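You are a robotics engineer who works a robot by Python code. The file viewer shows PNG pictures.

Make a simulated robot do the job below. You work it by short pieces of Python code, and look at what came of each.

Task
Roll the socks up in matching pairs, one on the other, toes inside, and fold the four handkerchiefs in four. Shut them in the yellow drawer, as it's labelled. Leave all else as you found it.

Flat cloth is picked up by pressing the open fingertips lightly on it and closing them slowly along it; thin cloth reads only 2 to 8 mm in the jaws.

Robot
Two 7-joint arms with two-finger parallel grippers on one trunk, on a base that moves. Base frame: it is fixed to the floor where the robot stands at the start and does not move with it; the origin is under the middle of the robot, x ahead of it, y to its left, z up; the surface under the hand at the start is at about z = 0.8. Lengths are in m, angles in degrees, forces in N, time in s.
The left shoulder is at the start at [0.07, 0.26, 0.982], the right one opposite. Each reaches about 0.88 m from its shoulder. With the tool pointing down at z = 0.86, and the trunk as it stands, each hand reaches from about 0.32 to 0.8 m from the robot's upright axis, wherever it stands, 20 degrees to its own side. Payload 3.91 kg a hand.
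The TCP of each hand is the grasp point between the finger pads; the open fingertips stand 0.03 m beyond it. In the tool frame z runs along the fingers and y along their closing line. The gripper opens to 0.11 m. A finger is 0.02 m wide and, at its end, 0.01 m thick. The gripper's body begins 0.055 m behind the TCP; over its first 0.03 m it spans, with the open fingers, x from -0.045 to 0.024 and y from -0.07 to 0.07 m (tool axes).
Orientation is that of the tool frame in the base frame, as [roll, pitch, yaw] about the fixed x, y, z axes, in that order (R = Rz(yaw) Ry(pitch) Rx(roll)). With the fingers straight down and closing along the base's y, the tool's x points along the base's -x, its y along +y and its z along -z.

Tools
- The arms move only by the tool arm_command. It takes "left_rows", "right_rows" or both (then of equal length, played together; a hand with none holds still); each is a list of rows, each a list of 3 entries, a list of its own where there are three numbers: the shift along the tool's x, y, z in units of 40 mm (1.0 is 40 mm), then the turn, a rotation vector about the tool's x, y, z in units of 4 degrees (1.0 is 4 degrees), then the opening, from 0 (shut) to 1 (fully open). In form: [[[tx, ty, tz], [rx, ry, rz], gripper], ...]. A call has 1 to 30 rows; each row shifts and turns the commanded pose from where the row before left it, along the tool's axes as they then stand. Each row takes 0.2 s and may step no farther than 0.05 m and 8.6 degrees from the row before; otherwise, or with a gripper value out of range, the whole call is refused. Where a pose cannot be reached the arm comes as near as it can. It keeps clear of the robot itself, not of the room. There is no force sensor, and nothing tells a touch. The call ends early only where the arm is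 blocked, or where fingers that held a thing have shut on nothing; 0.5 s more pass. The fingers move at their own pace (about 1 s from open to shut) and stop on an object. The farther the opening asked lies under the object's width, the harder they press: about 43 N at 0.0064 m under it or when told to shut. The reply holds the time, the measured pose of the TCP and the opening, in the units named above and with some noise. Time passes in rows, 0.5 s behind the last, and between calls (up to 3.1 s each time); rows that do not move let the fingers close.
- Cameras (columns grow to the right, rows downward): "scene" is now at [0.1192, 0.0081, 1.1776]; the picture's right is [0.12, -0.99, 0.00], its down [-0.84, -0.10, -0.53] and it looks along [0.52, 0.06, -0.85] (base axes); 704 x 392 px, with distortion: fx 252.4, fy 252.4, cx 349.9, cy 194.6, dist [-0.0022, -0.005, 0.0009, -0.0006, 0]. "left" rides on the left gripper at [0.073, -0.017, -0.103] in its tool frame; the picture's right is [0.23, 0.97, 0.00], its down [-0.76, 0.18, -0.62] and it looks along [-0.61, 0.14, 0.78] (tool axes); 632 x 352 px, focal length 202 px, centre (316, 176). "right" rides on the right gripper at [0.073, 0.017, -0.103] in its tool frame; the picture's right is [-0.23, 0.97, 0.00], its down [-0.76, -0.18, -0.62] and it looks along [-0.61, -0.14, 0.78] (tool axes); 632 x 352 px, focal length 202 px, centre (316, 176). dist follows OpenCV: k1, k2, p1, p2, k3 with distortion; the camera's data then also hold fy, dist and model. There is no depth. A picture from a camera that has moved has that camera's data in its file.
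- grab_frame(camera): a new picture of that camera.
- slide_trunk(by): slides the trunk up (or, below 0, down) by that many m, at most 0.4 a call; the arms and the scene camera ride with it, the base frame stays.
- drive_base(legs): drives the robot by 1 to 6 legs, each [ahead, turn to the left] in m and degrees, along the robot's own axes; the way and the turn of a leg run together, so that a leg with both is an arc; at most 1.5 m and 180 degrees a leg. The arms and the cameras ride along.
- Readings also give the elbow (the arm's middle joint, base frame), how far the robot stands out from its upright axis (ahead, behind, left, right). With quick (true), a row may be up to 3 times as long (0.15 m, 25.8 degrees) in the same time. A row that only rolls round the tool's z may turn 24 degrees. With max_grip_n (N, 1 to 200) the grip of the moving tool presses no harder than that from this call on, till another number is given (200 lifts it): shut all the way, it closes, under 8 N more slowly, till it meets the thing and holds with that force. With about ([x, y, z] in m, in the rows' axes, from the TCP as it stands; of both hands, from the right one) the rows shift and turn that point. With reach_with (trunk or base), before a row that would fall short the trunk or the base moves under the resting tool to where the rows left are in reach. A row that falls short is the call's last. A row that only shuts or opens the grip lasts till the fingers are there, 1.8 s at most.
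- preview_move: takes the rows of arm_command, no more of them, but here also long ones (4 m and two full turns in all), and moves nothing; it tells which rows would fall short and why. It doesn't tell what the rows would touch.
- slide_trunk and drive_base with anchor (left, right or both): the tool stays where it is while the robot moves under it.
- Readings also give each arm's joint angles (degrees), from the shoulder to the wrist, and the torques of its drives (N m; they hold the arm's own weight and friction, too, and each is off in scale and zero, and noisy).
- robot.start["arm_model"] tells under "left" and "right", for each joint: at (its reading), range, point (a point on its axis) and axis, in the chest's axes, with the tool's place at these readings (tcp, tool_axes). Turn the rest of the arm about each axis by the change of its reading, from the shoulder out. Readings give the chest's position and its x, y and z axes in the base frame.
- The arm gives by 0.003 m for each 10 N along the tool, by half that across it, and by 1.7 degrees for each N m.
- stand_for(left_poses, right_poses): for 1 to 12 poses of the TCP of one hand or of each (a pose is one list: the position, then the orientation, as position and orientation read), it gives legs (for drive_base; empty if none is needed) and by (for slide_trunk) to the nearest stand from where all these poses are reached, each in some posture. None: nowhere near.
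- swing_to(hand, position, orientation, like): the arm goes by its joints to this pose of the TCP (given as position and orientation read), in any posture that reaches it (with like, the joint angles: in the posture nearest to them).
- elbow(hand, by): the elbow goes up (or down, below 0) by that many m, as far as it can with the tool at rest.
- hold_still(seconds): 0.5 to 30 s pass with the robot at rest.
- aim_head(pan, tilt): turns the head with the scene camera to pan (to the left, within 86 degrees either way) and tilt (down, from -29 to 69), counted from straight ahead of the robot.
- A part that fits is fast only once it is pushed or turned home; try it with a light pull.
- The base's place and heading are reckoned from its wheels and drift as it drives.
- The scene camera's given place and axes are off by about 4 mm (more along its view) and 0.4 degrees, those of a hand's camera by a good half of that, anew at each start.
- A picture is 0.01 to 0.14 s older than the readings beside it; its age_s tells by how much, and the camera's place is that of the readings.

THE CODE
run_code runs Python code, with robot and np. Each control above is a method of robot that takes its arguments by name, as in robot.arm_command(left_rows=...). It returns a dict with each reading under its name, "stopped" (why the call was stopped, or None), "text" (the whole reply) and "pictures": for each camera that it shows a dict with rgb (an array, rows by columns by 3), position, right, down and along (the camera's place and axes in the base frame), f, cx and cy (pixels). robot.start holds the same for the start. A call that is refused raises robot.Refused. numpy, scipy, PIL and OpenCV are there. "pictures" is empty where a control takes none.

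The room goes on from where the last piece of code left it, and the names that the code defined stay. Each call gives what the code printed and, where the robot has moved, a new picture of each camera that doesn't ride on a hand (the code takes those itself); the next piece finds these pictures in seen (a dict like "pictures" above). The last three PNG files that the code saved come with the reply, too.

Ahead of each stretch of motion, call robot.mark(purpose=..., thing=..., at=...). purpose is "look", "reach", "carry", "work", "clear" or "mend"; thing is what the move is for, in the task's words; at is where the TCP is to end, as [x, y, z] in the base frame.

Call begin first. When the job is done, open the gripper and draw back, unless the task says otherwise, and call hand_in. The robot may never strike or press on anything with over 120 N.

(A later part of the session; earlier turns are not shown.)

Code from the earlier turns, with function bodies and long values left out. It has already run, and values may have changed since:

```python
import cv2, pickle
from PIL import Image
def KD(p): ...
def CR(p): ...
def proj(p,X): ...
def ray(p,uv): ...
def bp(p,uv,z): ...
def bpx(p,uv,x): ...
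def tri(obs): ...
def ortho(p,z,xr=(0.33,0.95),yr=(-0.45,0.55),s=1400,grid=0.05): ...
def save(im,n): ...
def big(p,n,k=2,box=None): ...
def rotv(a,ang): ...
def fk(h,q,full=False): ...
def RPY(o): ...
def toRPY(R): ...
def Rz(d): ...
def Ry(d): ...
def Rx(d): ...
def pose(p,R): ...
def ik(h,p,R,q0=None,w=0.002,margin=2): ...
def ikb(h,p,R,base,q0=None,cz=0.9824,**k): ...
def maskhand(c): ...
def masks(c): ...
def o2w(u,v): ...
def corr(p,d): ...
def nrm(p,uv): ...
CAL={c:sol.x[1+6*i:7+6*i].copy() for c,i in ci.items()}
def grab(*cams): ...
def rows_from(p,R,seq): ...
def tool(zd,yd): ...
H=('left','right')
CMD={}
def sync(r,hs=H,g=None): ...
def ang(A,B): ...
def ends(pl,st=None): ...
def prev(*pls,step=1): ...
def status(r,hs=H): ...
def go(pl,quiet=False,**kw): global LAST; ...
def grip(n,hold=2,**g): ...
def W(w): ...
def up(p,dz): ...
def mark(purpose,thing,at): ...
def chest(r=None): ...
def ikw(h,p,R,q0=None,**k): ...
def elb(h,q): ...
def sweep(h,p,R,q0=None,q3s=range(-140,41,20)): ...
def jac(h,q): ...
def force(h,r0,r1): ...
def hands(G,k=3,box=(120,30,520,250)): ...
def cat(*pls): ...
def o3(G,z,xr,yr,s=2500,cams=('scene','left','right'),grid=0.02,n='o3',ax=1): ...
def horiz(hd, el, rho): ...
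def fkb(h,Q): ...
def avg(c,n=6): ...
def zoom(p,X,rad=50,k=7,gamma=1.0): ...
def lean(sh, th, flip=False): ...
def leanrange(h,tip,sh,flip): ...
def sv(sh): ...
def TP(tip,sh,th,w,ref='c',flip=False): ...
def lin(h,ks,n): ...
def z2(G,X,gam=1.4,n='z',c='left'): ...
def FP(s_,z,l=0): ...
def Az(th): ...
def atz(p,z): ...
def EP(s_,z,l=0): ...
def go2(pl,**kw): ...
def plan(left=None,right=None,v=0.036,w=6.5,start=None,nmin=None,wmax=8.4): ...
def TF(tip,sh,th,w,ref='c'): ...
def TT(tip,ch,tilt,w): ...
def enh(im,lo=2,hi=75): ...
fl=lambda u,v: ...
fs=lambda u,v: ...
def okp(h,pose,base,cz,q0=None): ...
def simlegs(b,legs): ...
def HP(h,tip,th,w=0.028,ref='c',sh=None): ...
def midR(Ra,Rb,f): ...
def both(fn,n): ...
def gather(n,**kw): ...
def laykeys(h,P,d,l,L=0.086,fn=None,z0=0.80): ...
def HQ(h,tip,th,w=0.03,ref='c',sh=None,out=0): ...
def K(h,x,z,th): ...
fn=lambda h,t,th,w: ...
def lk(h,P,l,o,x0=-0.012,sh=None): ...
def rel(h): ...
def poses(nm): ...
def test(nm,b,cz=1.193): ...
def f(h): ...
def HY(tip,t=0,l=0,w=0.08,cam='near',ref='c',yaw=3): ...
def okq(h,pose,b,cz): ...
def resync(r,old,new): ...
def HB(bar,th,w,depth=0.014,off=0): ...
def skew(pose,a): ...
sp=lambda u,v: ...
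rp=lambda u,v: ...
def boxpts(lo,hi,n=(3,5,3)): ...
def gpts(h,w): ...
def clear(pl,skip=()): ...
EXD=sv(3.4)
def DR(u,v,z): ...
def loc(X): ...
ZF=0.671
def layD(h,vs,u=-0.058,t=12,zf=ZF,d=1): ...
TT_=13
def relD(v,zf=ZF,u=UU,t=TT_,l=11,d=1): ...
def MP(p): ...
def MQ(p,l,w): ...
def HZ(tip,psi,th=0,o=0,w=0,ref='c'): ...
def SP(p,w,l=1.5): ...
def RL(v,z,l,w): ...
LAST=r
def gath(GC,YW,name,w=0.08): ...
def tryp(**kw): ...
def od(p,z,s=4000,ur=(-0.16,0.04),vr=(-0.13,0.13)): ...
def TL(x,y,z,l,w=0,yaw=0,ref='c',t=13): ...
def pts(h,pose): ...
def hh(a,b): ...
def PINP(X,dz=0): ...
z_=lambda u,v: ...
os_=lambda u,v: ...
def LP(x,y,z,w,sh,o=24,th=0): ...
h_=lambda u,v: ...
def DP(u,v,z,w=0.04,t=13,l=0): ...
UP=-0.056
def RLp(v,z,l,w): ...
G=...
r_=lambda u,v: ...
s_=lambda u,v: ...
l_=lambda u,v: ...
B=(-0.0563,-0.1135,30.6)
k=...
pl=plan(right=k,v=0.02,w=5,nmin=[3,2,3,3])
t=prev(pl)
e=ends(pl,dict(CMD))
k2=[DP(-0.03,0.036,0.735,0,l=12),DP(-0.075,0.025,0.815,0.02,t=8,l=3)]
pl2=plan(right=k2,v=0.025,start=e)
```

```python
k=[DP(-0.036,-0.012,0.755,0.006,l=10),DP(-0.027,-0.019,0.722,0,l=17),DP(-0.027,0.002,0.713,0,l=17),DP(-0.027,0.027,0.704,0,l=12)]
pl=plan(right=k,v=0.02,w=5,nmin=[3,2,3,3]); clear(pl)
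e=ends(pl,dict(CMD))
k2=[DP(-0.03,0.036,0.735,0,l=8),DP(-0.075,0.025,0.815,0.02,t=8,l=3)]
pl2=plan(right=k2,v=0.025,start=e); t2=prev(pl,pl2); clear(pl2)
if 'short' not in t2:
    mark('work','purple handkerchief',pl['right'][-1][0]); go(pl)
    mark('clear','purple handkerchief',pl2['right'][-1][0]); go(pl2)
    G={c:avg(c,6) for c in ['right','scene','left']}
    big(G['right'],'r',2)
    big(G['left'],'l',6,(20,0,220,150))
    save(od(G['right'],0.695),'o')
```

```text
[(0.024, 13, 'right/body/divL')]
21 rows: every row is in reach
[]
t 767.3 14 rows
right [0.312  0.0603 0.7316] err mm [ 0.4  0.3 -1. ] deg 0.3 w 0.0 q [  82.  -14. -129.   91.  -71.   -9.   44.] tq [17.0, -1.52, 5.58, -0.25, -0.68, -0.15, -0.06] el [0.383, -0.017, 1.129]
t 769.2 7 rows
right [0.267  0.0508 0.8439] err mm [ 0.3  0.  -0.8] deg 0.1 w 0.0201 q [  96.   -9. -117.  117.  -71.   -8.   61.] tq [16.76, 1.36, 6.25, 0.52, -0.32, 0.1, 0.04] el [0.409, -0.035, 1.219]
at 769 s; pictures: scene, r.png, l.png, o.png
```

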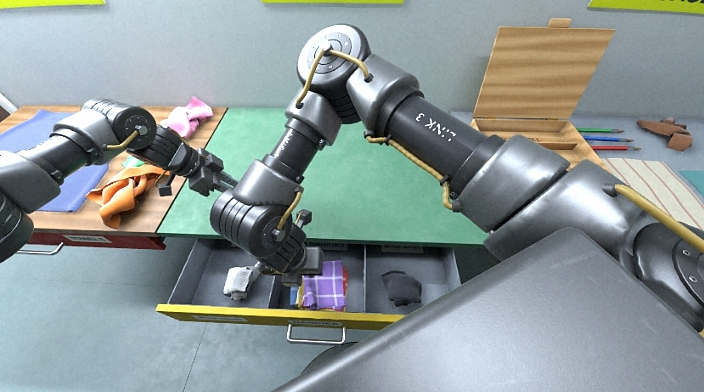

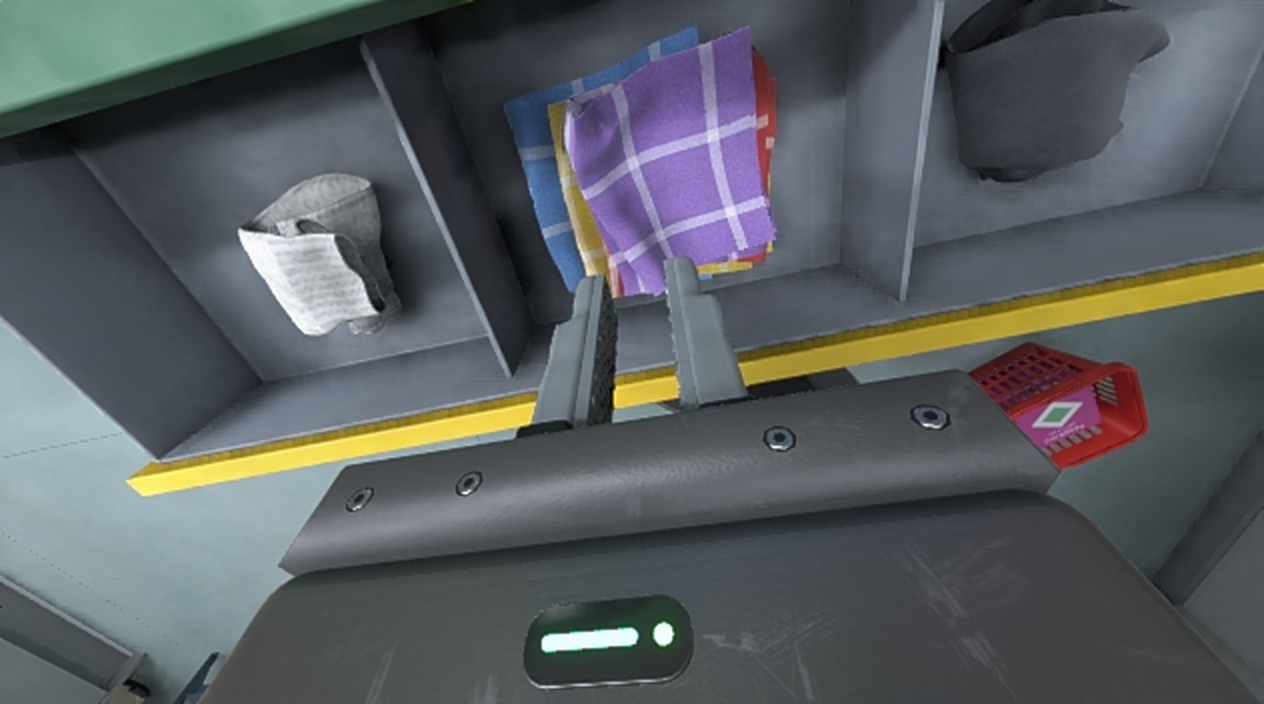

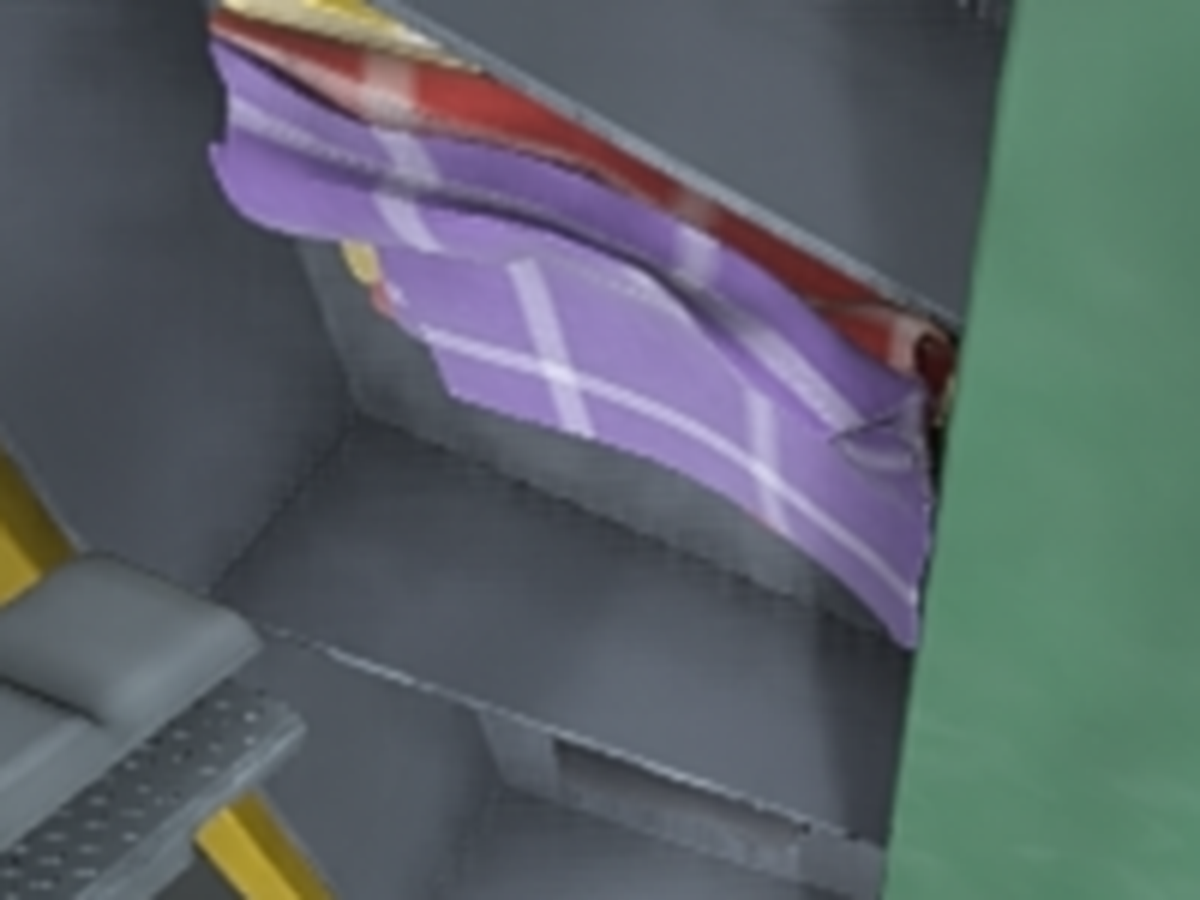

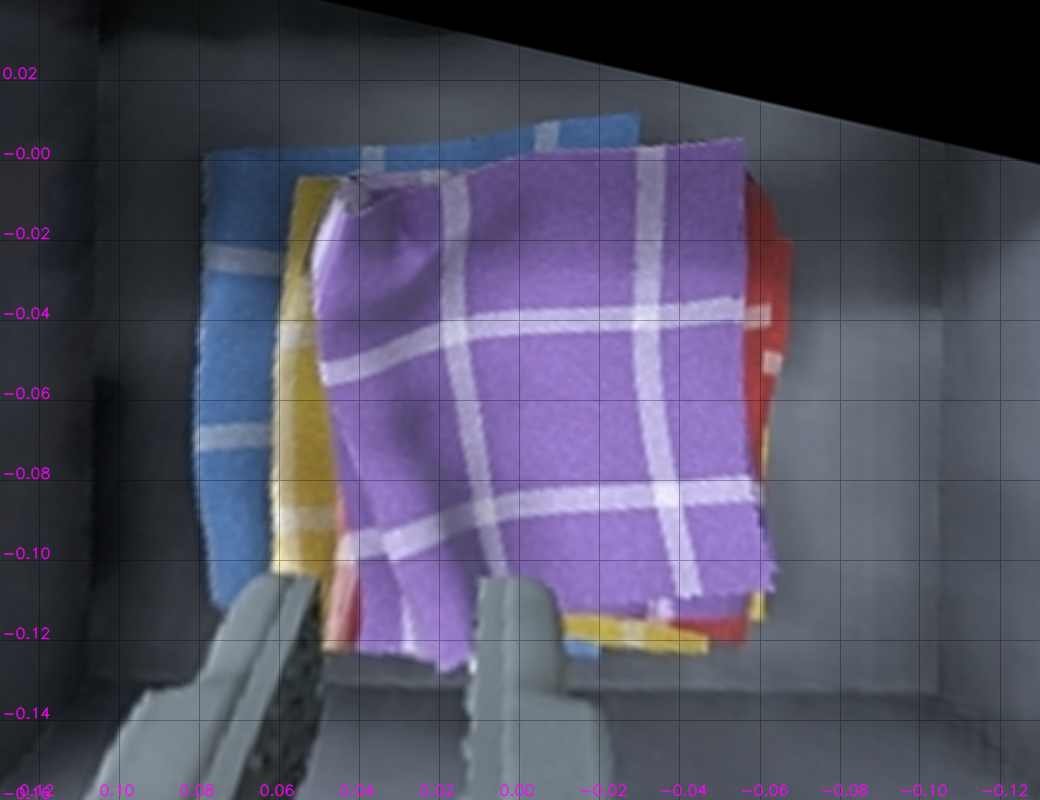

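```python
def PB(u,t,v=-0.015,w=0.03,gap=0.0):
    a=np.radians(t); n=np.array([np.cos(a),np.sin(a)]); d=np.array([np.sin(a),-np.cos(a)])
    q=np.array([u,0.683])-n*(0.016+gap)+d*0.012
    return HY(DR(q[0],v,q[1]),t,0,w,'away',yaw=3.4)
for t0,v in [(0,-0.015),(-6,-0.015),(0,0.02),(-6,0.02)]:
    k=[DP(-0.165,v+0.015,0.806,0.03,t=t0+2),DP(-0.226,v,0.765,0.03,t=t0),PB(-0.203,t0,v,gap=0.008)]
    pa=plan(right=k,v=0.03); e=ends(pa,dict(CMD))
    pb=plan(right=[PB(-0.16,t0+4,v),PB(-0.09,15,v),PB(-0.035,24,v),PB(-0.005,25,v)],v=0.016,w=3,start=e)
    print(t0,v); prev(pa); prev(pa,pb); clear(pa); clear(pb,skip=('front','divL','divR','back','sideL','sideR'))
save(np.hstack([zoom(G['right'],DR(-0.06,0.235,0.69),50,7,0.9),zoom(G['right'],DR(-0.06,-0.24,0.69),50,7,0.6)]),'z')
```

```text
0 -0.015
11 rows: every row is in reach
25 rows: every row is in reach
[]
[(0.025, 13, 'right/cam/table')]
-6 -0.015
10 rows: every row is in reach
26 rows: every row is in reach
[(0.027, 8, 'right/body/front'), (0.029, 9, 'right/cam/front')]
[(0.025, 15, 'right/cam/table')]
0 0.02
10 rows: every row is in reach
24 rows: every row is in reach
[]
[(0.025, 13, 'right/cam/table')]
-6 0.02
10 rows: every row is in reach
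26 rows: every row is in reach
[(0.027, 8, 'right/body/front'), (0.029, 9, 'right/cam/front')]
[(0.025, 15, 'right/cam/table')]
box (109, 85, 209, 185) k 7
box (493, -10, 593, 89) k 7
at 769 s; pictures: scene, z.png
```

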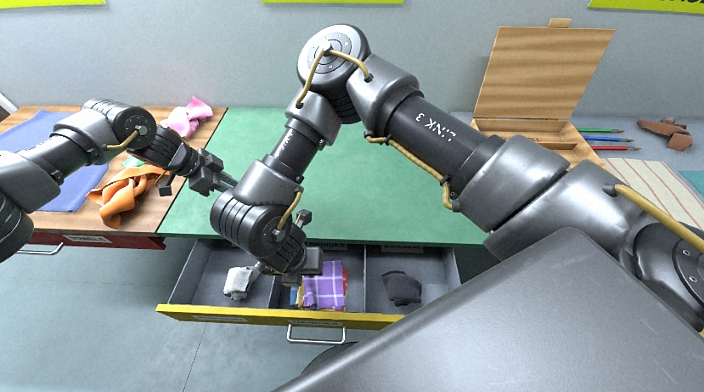

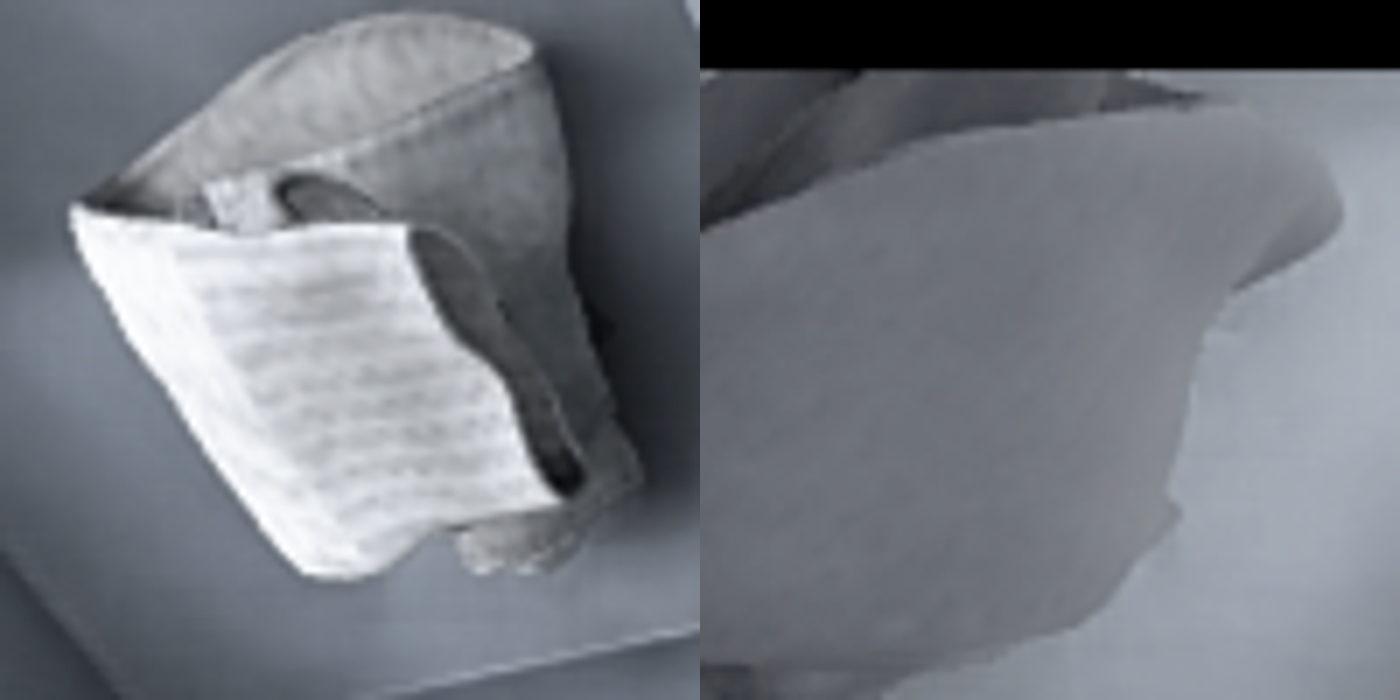

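```python
V=0.0
k=[DP(-0.165,V+0.012,0.806,0.03,t=2),DP(-0.226,V,0.765,0.03,t=0),PB(-0.203,0,V,gap=0.008)]
pa,ok=tryp(right=k,v=0.03); clear(pa)
if ok:
    mark('reach','yellow drawer',pa['right'][-1][0]); go(pa)
    G={c:avg(c,4) for c in ['right','scene']}
    im=G['right']['rgb'].copy()
    im=cv2.resize(im,None,fx=2,fy=2,interpolation=cv2.INTER_CUBIC)
    for u in (-0.209,-0.203,-0.197):
        for v in (-0.05,0,0.05):
            x,y=proj(G['right'],DR(u,v,0.683))[0]*2+.5; cv2.circle(im,(int(x),int(y)),2,(255,0,255),-1)
    save(im,'r')
```

```text
10 rows: every row is in reach
[]
t 771.7 10 rows
right [0.1207 0.016  0.6999] err mm [ 0.   0.5 -1.1] deg 0.2 w 0.0314 q [  67.  -17. -125.  109.  -70.  -29.   65.] tq [13.44, -4.28, 5.93, 2.78, 0.08, -0.02, 0.05] el [0.342, -0.019, 1.041]
at 772 s; pictures: scene, r.png
```

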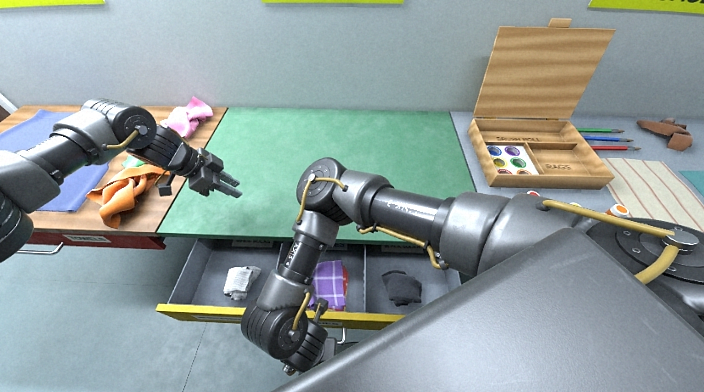

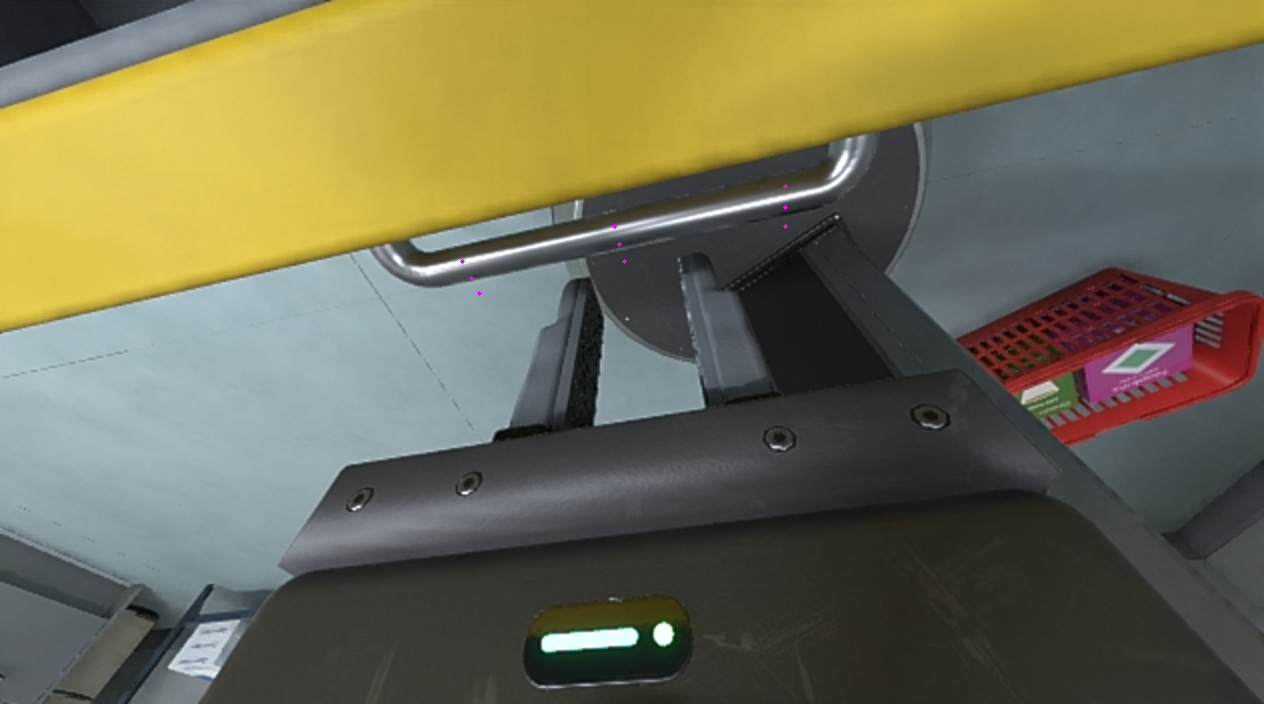

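```python
def PB(u,t,v=0.0,w=0.03,gap=0.0):
    a=np.radians(t); n=np.array([np.cos(a),np.sin(a)]); d=np.array([np.sin(a),-np.cos(a)])
    q=np.array([u,0.683])-n*(0.016+gap)+d*0.014
    return HY(DR(q[0],v,q[1]),t,0,w,'away',yaw=3.4)
pb=plan(right=[PB(-0.195,1),PB(-0.16,5),PB(-0.09,15),PB(-0.035,24),PB(-0.003,25)],v=0.012,w=3,nmin=[3,4,6,5,4])
t=prev(pb); clear(pb,skip=('front','divL','divR','back','sideL','sideR'))
if 'short' not in t:
    mark('work','yellow drawer',PB(0.004,25)[0]); go(pb)
    G={c:avg(c,4) for c in ['right','scene']}
    big(G['right'],'r',2); big(G['scene'],'s',4,(130,190,500,320))
```

```text
22 rows: every row is in reach
[(0.021, 21, 'right/cam/table')]
t 776.4 22 rows
right [0.317  0.0268 0.6901] err mm [-6.1 -0.7 -0.6] deg 0.9 w 0.0314 q [  74.  -11. -134.   99.  -73.  -36.   57.] tq [22.85, 1.81, 2.58, -2.57, -3.01, -1.43, 0.04] el [0.389, -0.04, 1.076]
at 777 s; pictures: scene, r.png, s.png
```

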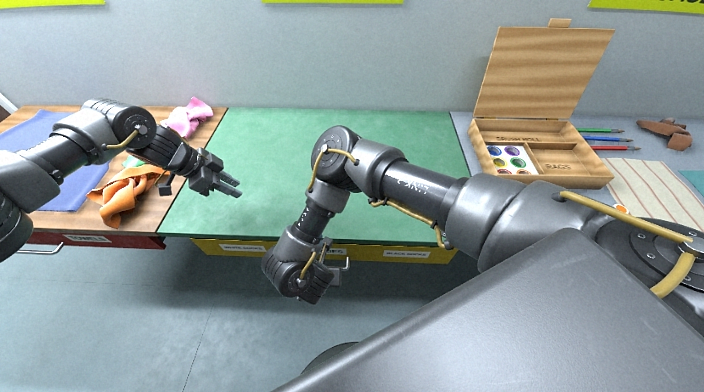

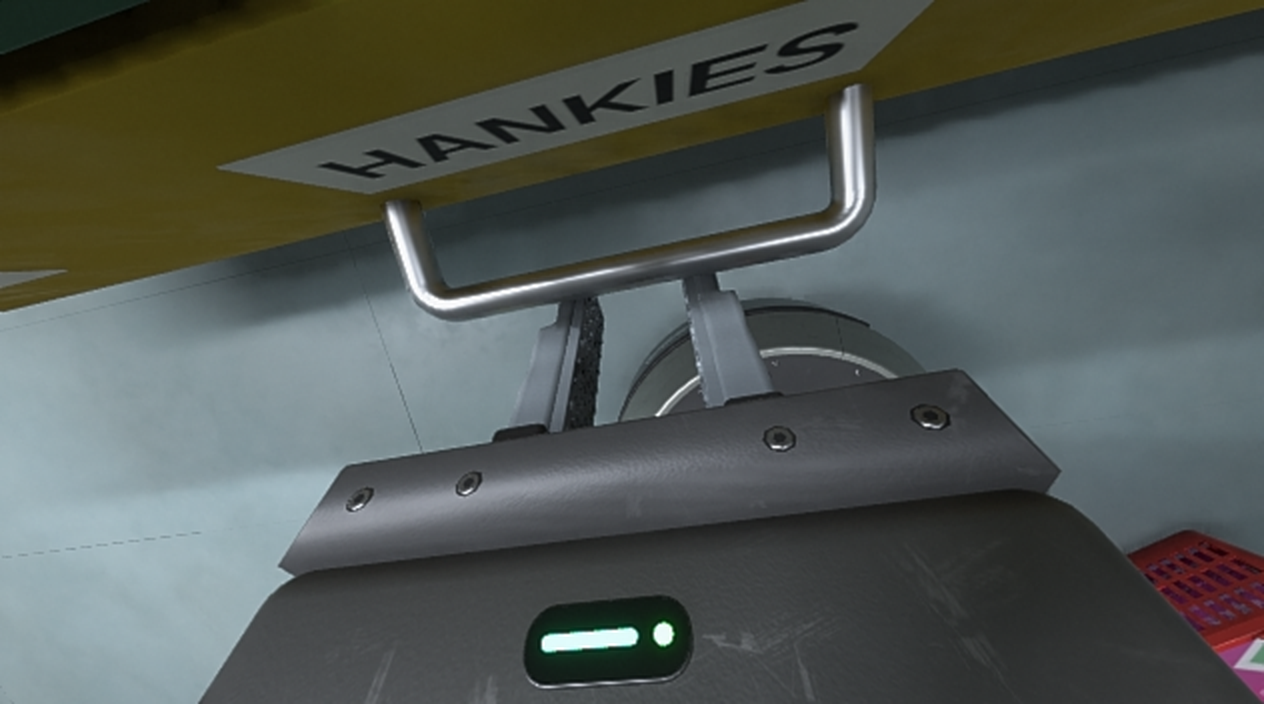

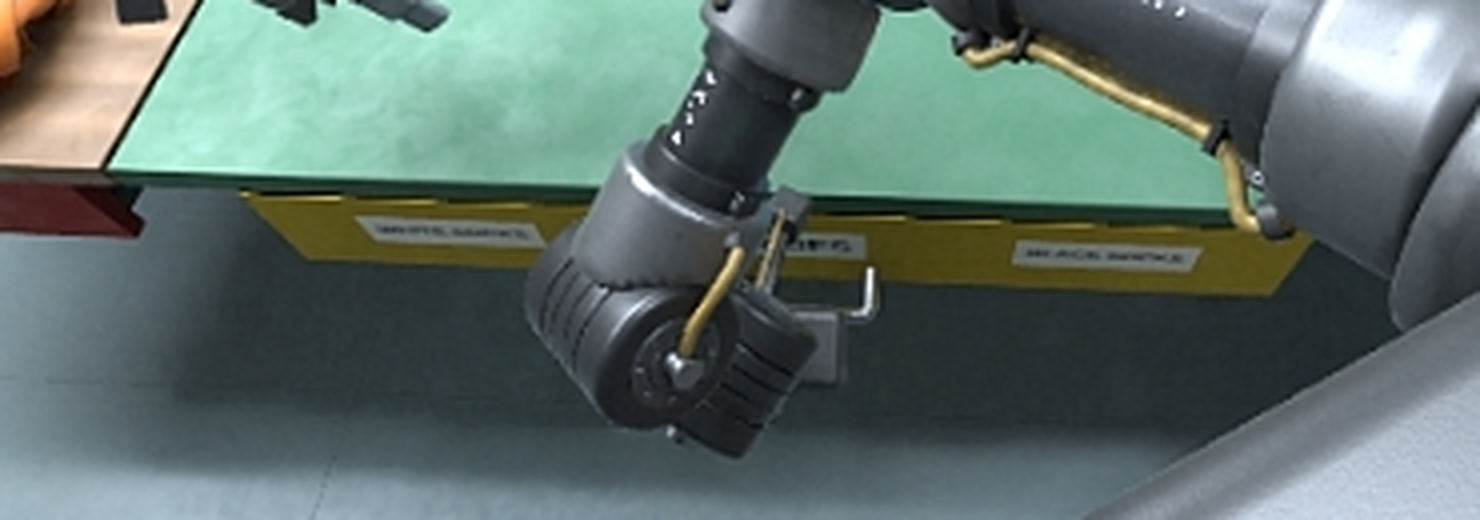

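```python
def lag(r): return float((CMD['right'][0]-np.array(r['right_position']))@EXD)
l0=lag(LAST); print('lag0',l0,loc(np.array(LAST['right_position'])))
mark('work','yellow drawer',PB(0.004,25)[0])
for u in (0.009,0.014,0.019):
    r=go(lin('right',[PB(u,25)],[3 if u<0.01 else 1]),quiet=True)
    print(u,'lag',round(lag(r),4),loc(np.array(r['right_position'])),r['right_joint torques'])
    if lag(r)>l0+0.003: break
G={c:avg(c,4) for c in ['right','scene']}
big(G['right'],'r',2); big(G['scene'],'s',4,(130,190,500,320))
```

```text
lag0 0.006109623774946013 [-0.03 -0.    0.69]
0.009 lag 0.0067 [-0.019 -0.     0.69 ] [23.06, 2.09, 3.03, -2.75, -2.55, -1.9, 0.05]
0.014 lag 0.0114 [-0.019 -0.     0.69 ] [28.05, 5.27, 1.6, -6.28, -4.14, -3.0, -0.06]
at 779 s; pictures: scene, r.png, s.png
```

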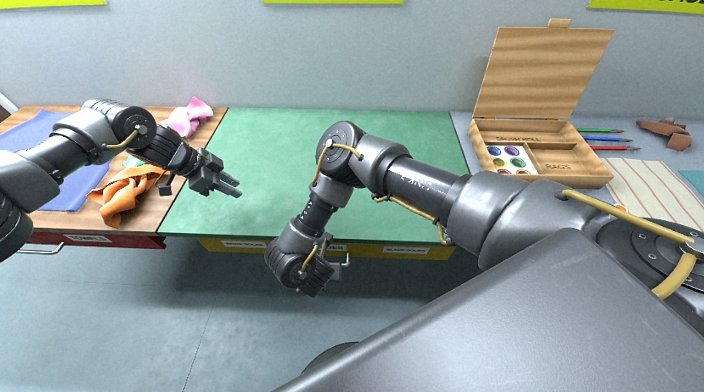

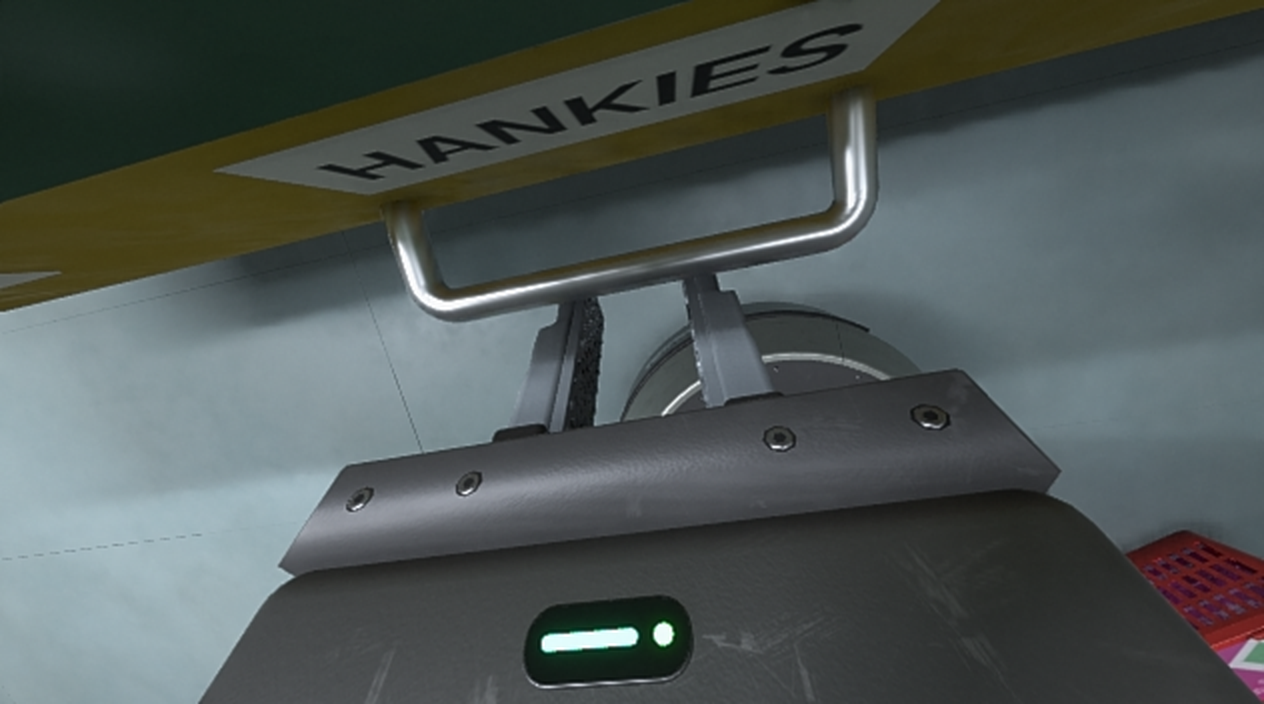

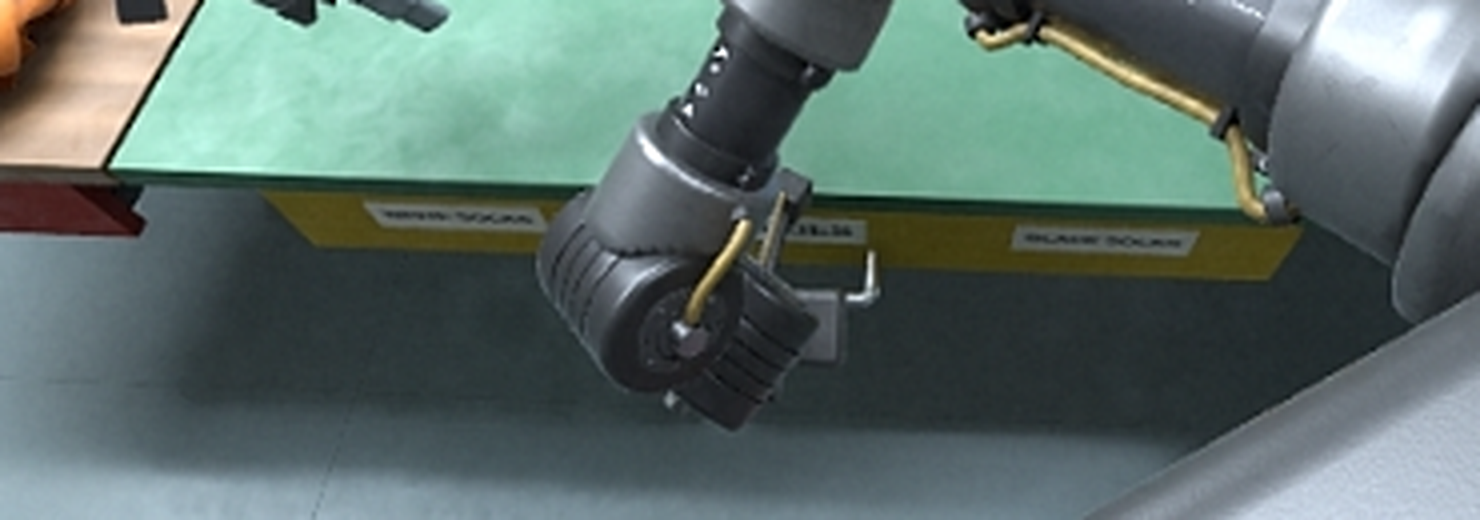

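```python
kr=[PB(-0.04,21,0.0,0.035),DP(-0.095,0.0,0.745,0.07,t=12),DP(-0.115,0.01,0.85,0.11,t=4)]
kl=[LP(0.44,0.29,0.872,0.04,27,25),LP(0.36,0.335,0.895,0.075,24,17),LP(0.27,0.38,0.905,0.11,20,10)]
pl=plan(left=kl,right=kr,v=0.03,w=5); t=prev(pl)
clear(pl,skip=('front','divL','divR','back','sideL','sideR')); print(min(hh(a,b) for a,b in zip(pl['left'],pl['right'])))
if 'short' not in t:
    mark('clear','yellow drawer',pl['right'][-1][0]); go(pl)
    G={c:avg(c,6) for c in ['right','scene','left']}
    big(G['scene'],'s',2); 
    im=cv2.resize(G['right']['rgb'],None,fx=2,fy=2,interpolation=cv2.INTER_CUBIC)
    for v in (-0.05,0,0.05):
        x,y=proj(G['right'],DR(0,v,0.683))[0]*2+.5
        if np.isfinite(x): cv2.circle(im,(int(x),int(y)),2,(255,0,255),-1)
    save(im,'r')
    Image.fromarray(robot.start['pictures']['scene']['rgb']).resize((1408,784),Image.LANCZOS).save('start.png')
```

```text
10 rows: every row is in reach
[(0.02, 0, 'right/cam/table')]
0.225
t 781.7 10 rows
left [0.2683 0.3837 0.9347] err mm [ 0.1 -1.2  0.2] deg 0.2 w 0.1099 q [ 100.   39. -106.   99.  -71.   12.   50.] tq [22.91, 0.42, 11.03, -2.93, 0.02, 0.18, 0.15] el [0.028, 0.492, 1.24]
right [0.2297 0.0328 0.879 ] err mm [-0.1  0.8 -0.9] deg 0.3 w 0.1099 q [ 100.   -9. -113.  127.  -68.   -8.   71.] tq [16.21, 1.85, 6.0, 0.01, -0.12, -0.05, 0.01] el [0.407, -0.038, 1.25]
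at 782 s; pictures: scene, s.png, r.png, start.png
```

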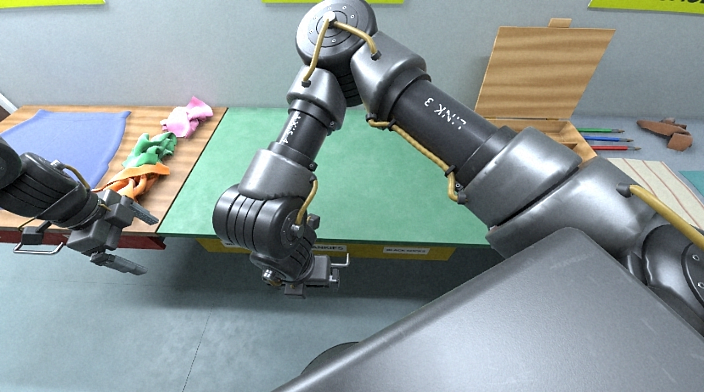

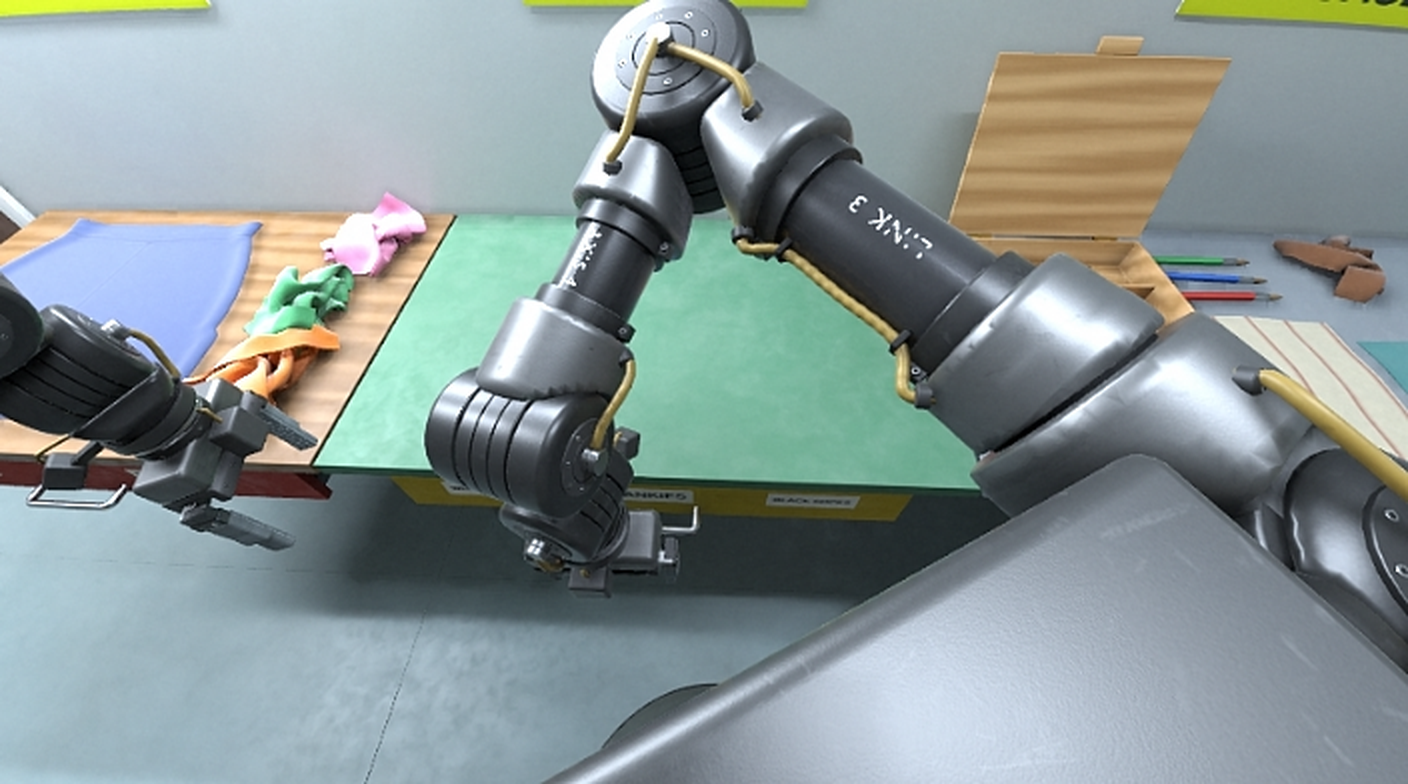

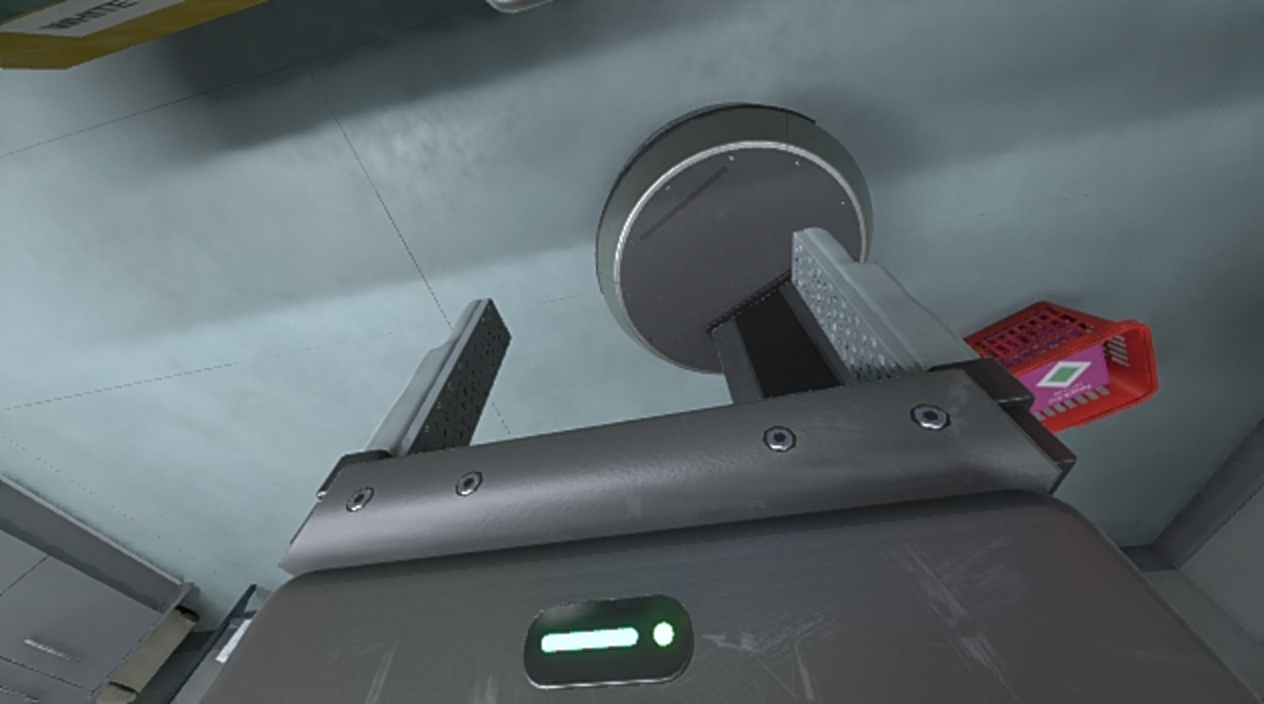

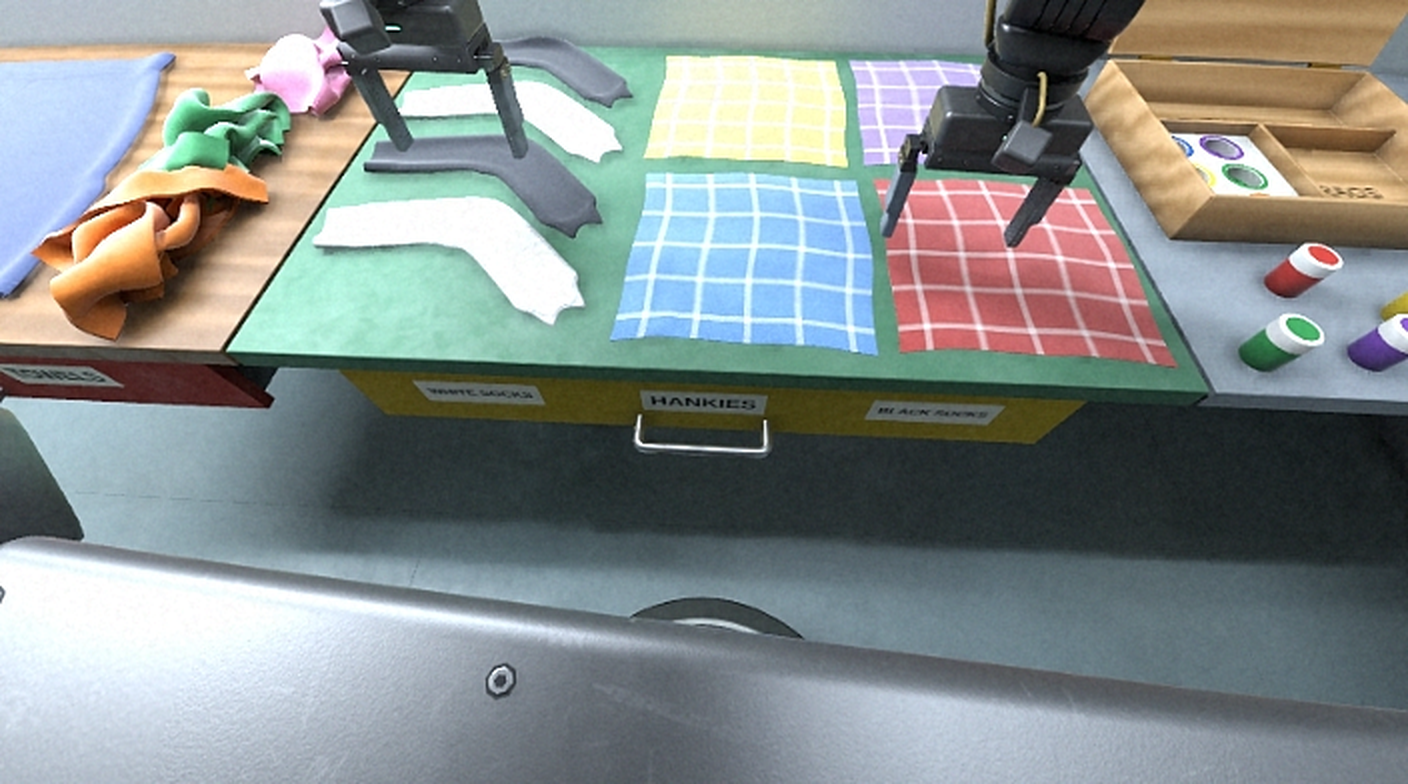

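```python
S0=corr(robot.start['pictures']['scene'],CAL['scene']); S1=G['scene']
def dist(S,h,e1,e2):
    a=bp(S,rp(*e1),0.80)[:2]; b=bp(S,rp(*e2),0.80)[:2]; X=bp(S,rp(*h),0.683)[:2]; d=(b-a)/np.linalg.norm(b-a)
    return round(float(d[0]*(X-a)[1]-d[1]*(X-a)[0]),4)
print('start',dist(S0,(745,451),(228,351),(1200,394)),'now',dist(S1,(680,529),(315,465),(975,488)))
big(S1,'s',8,(290,228,470,280))
```

```text
start -0.0217 now -0.0226
at 782 s; pictures: s.png
```

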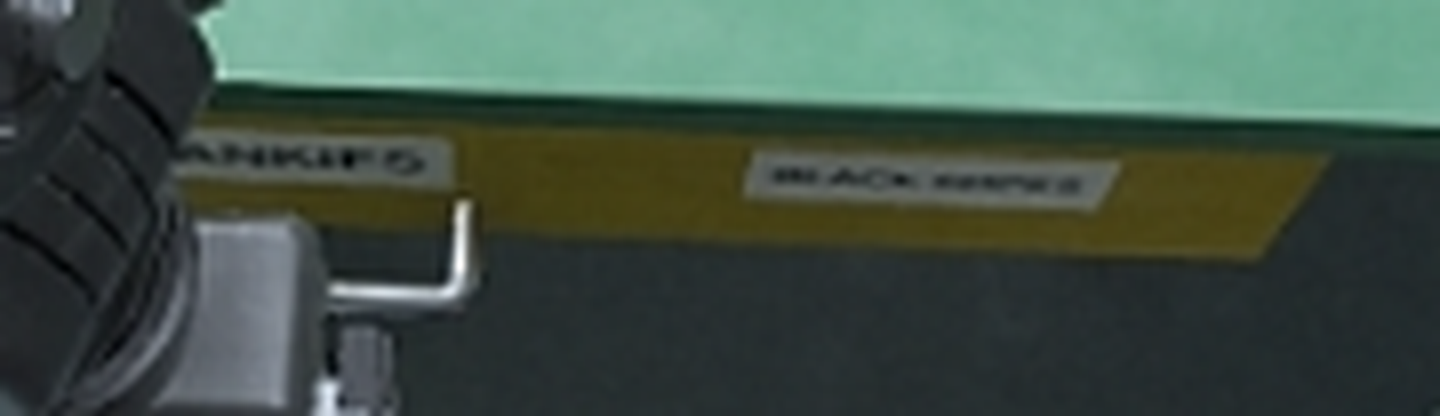

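Request:
hand_in()

```text
Handed in.
```

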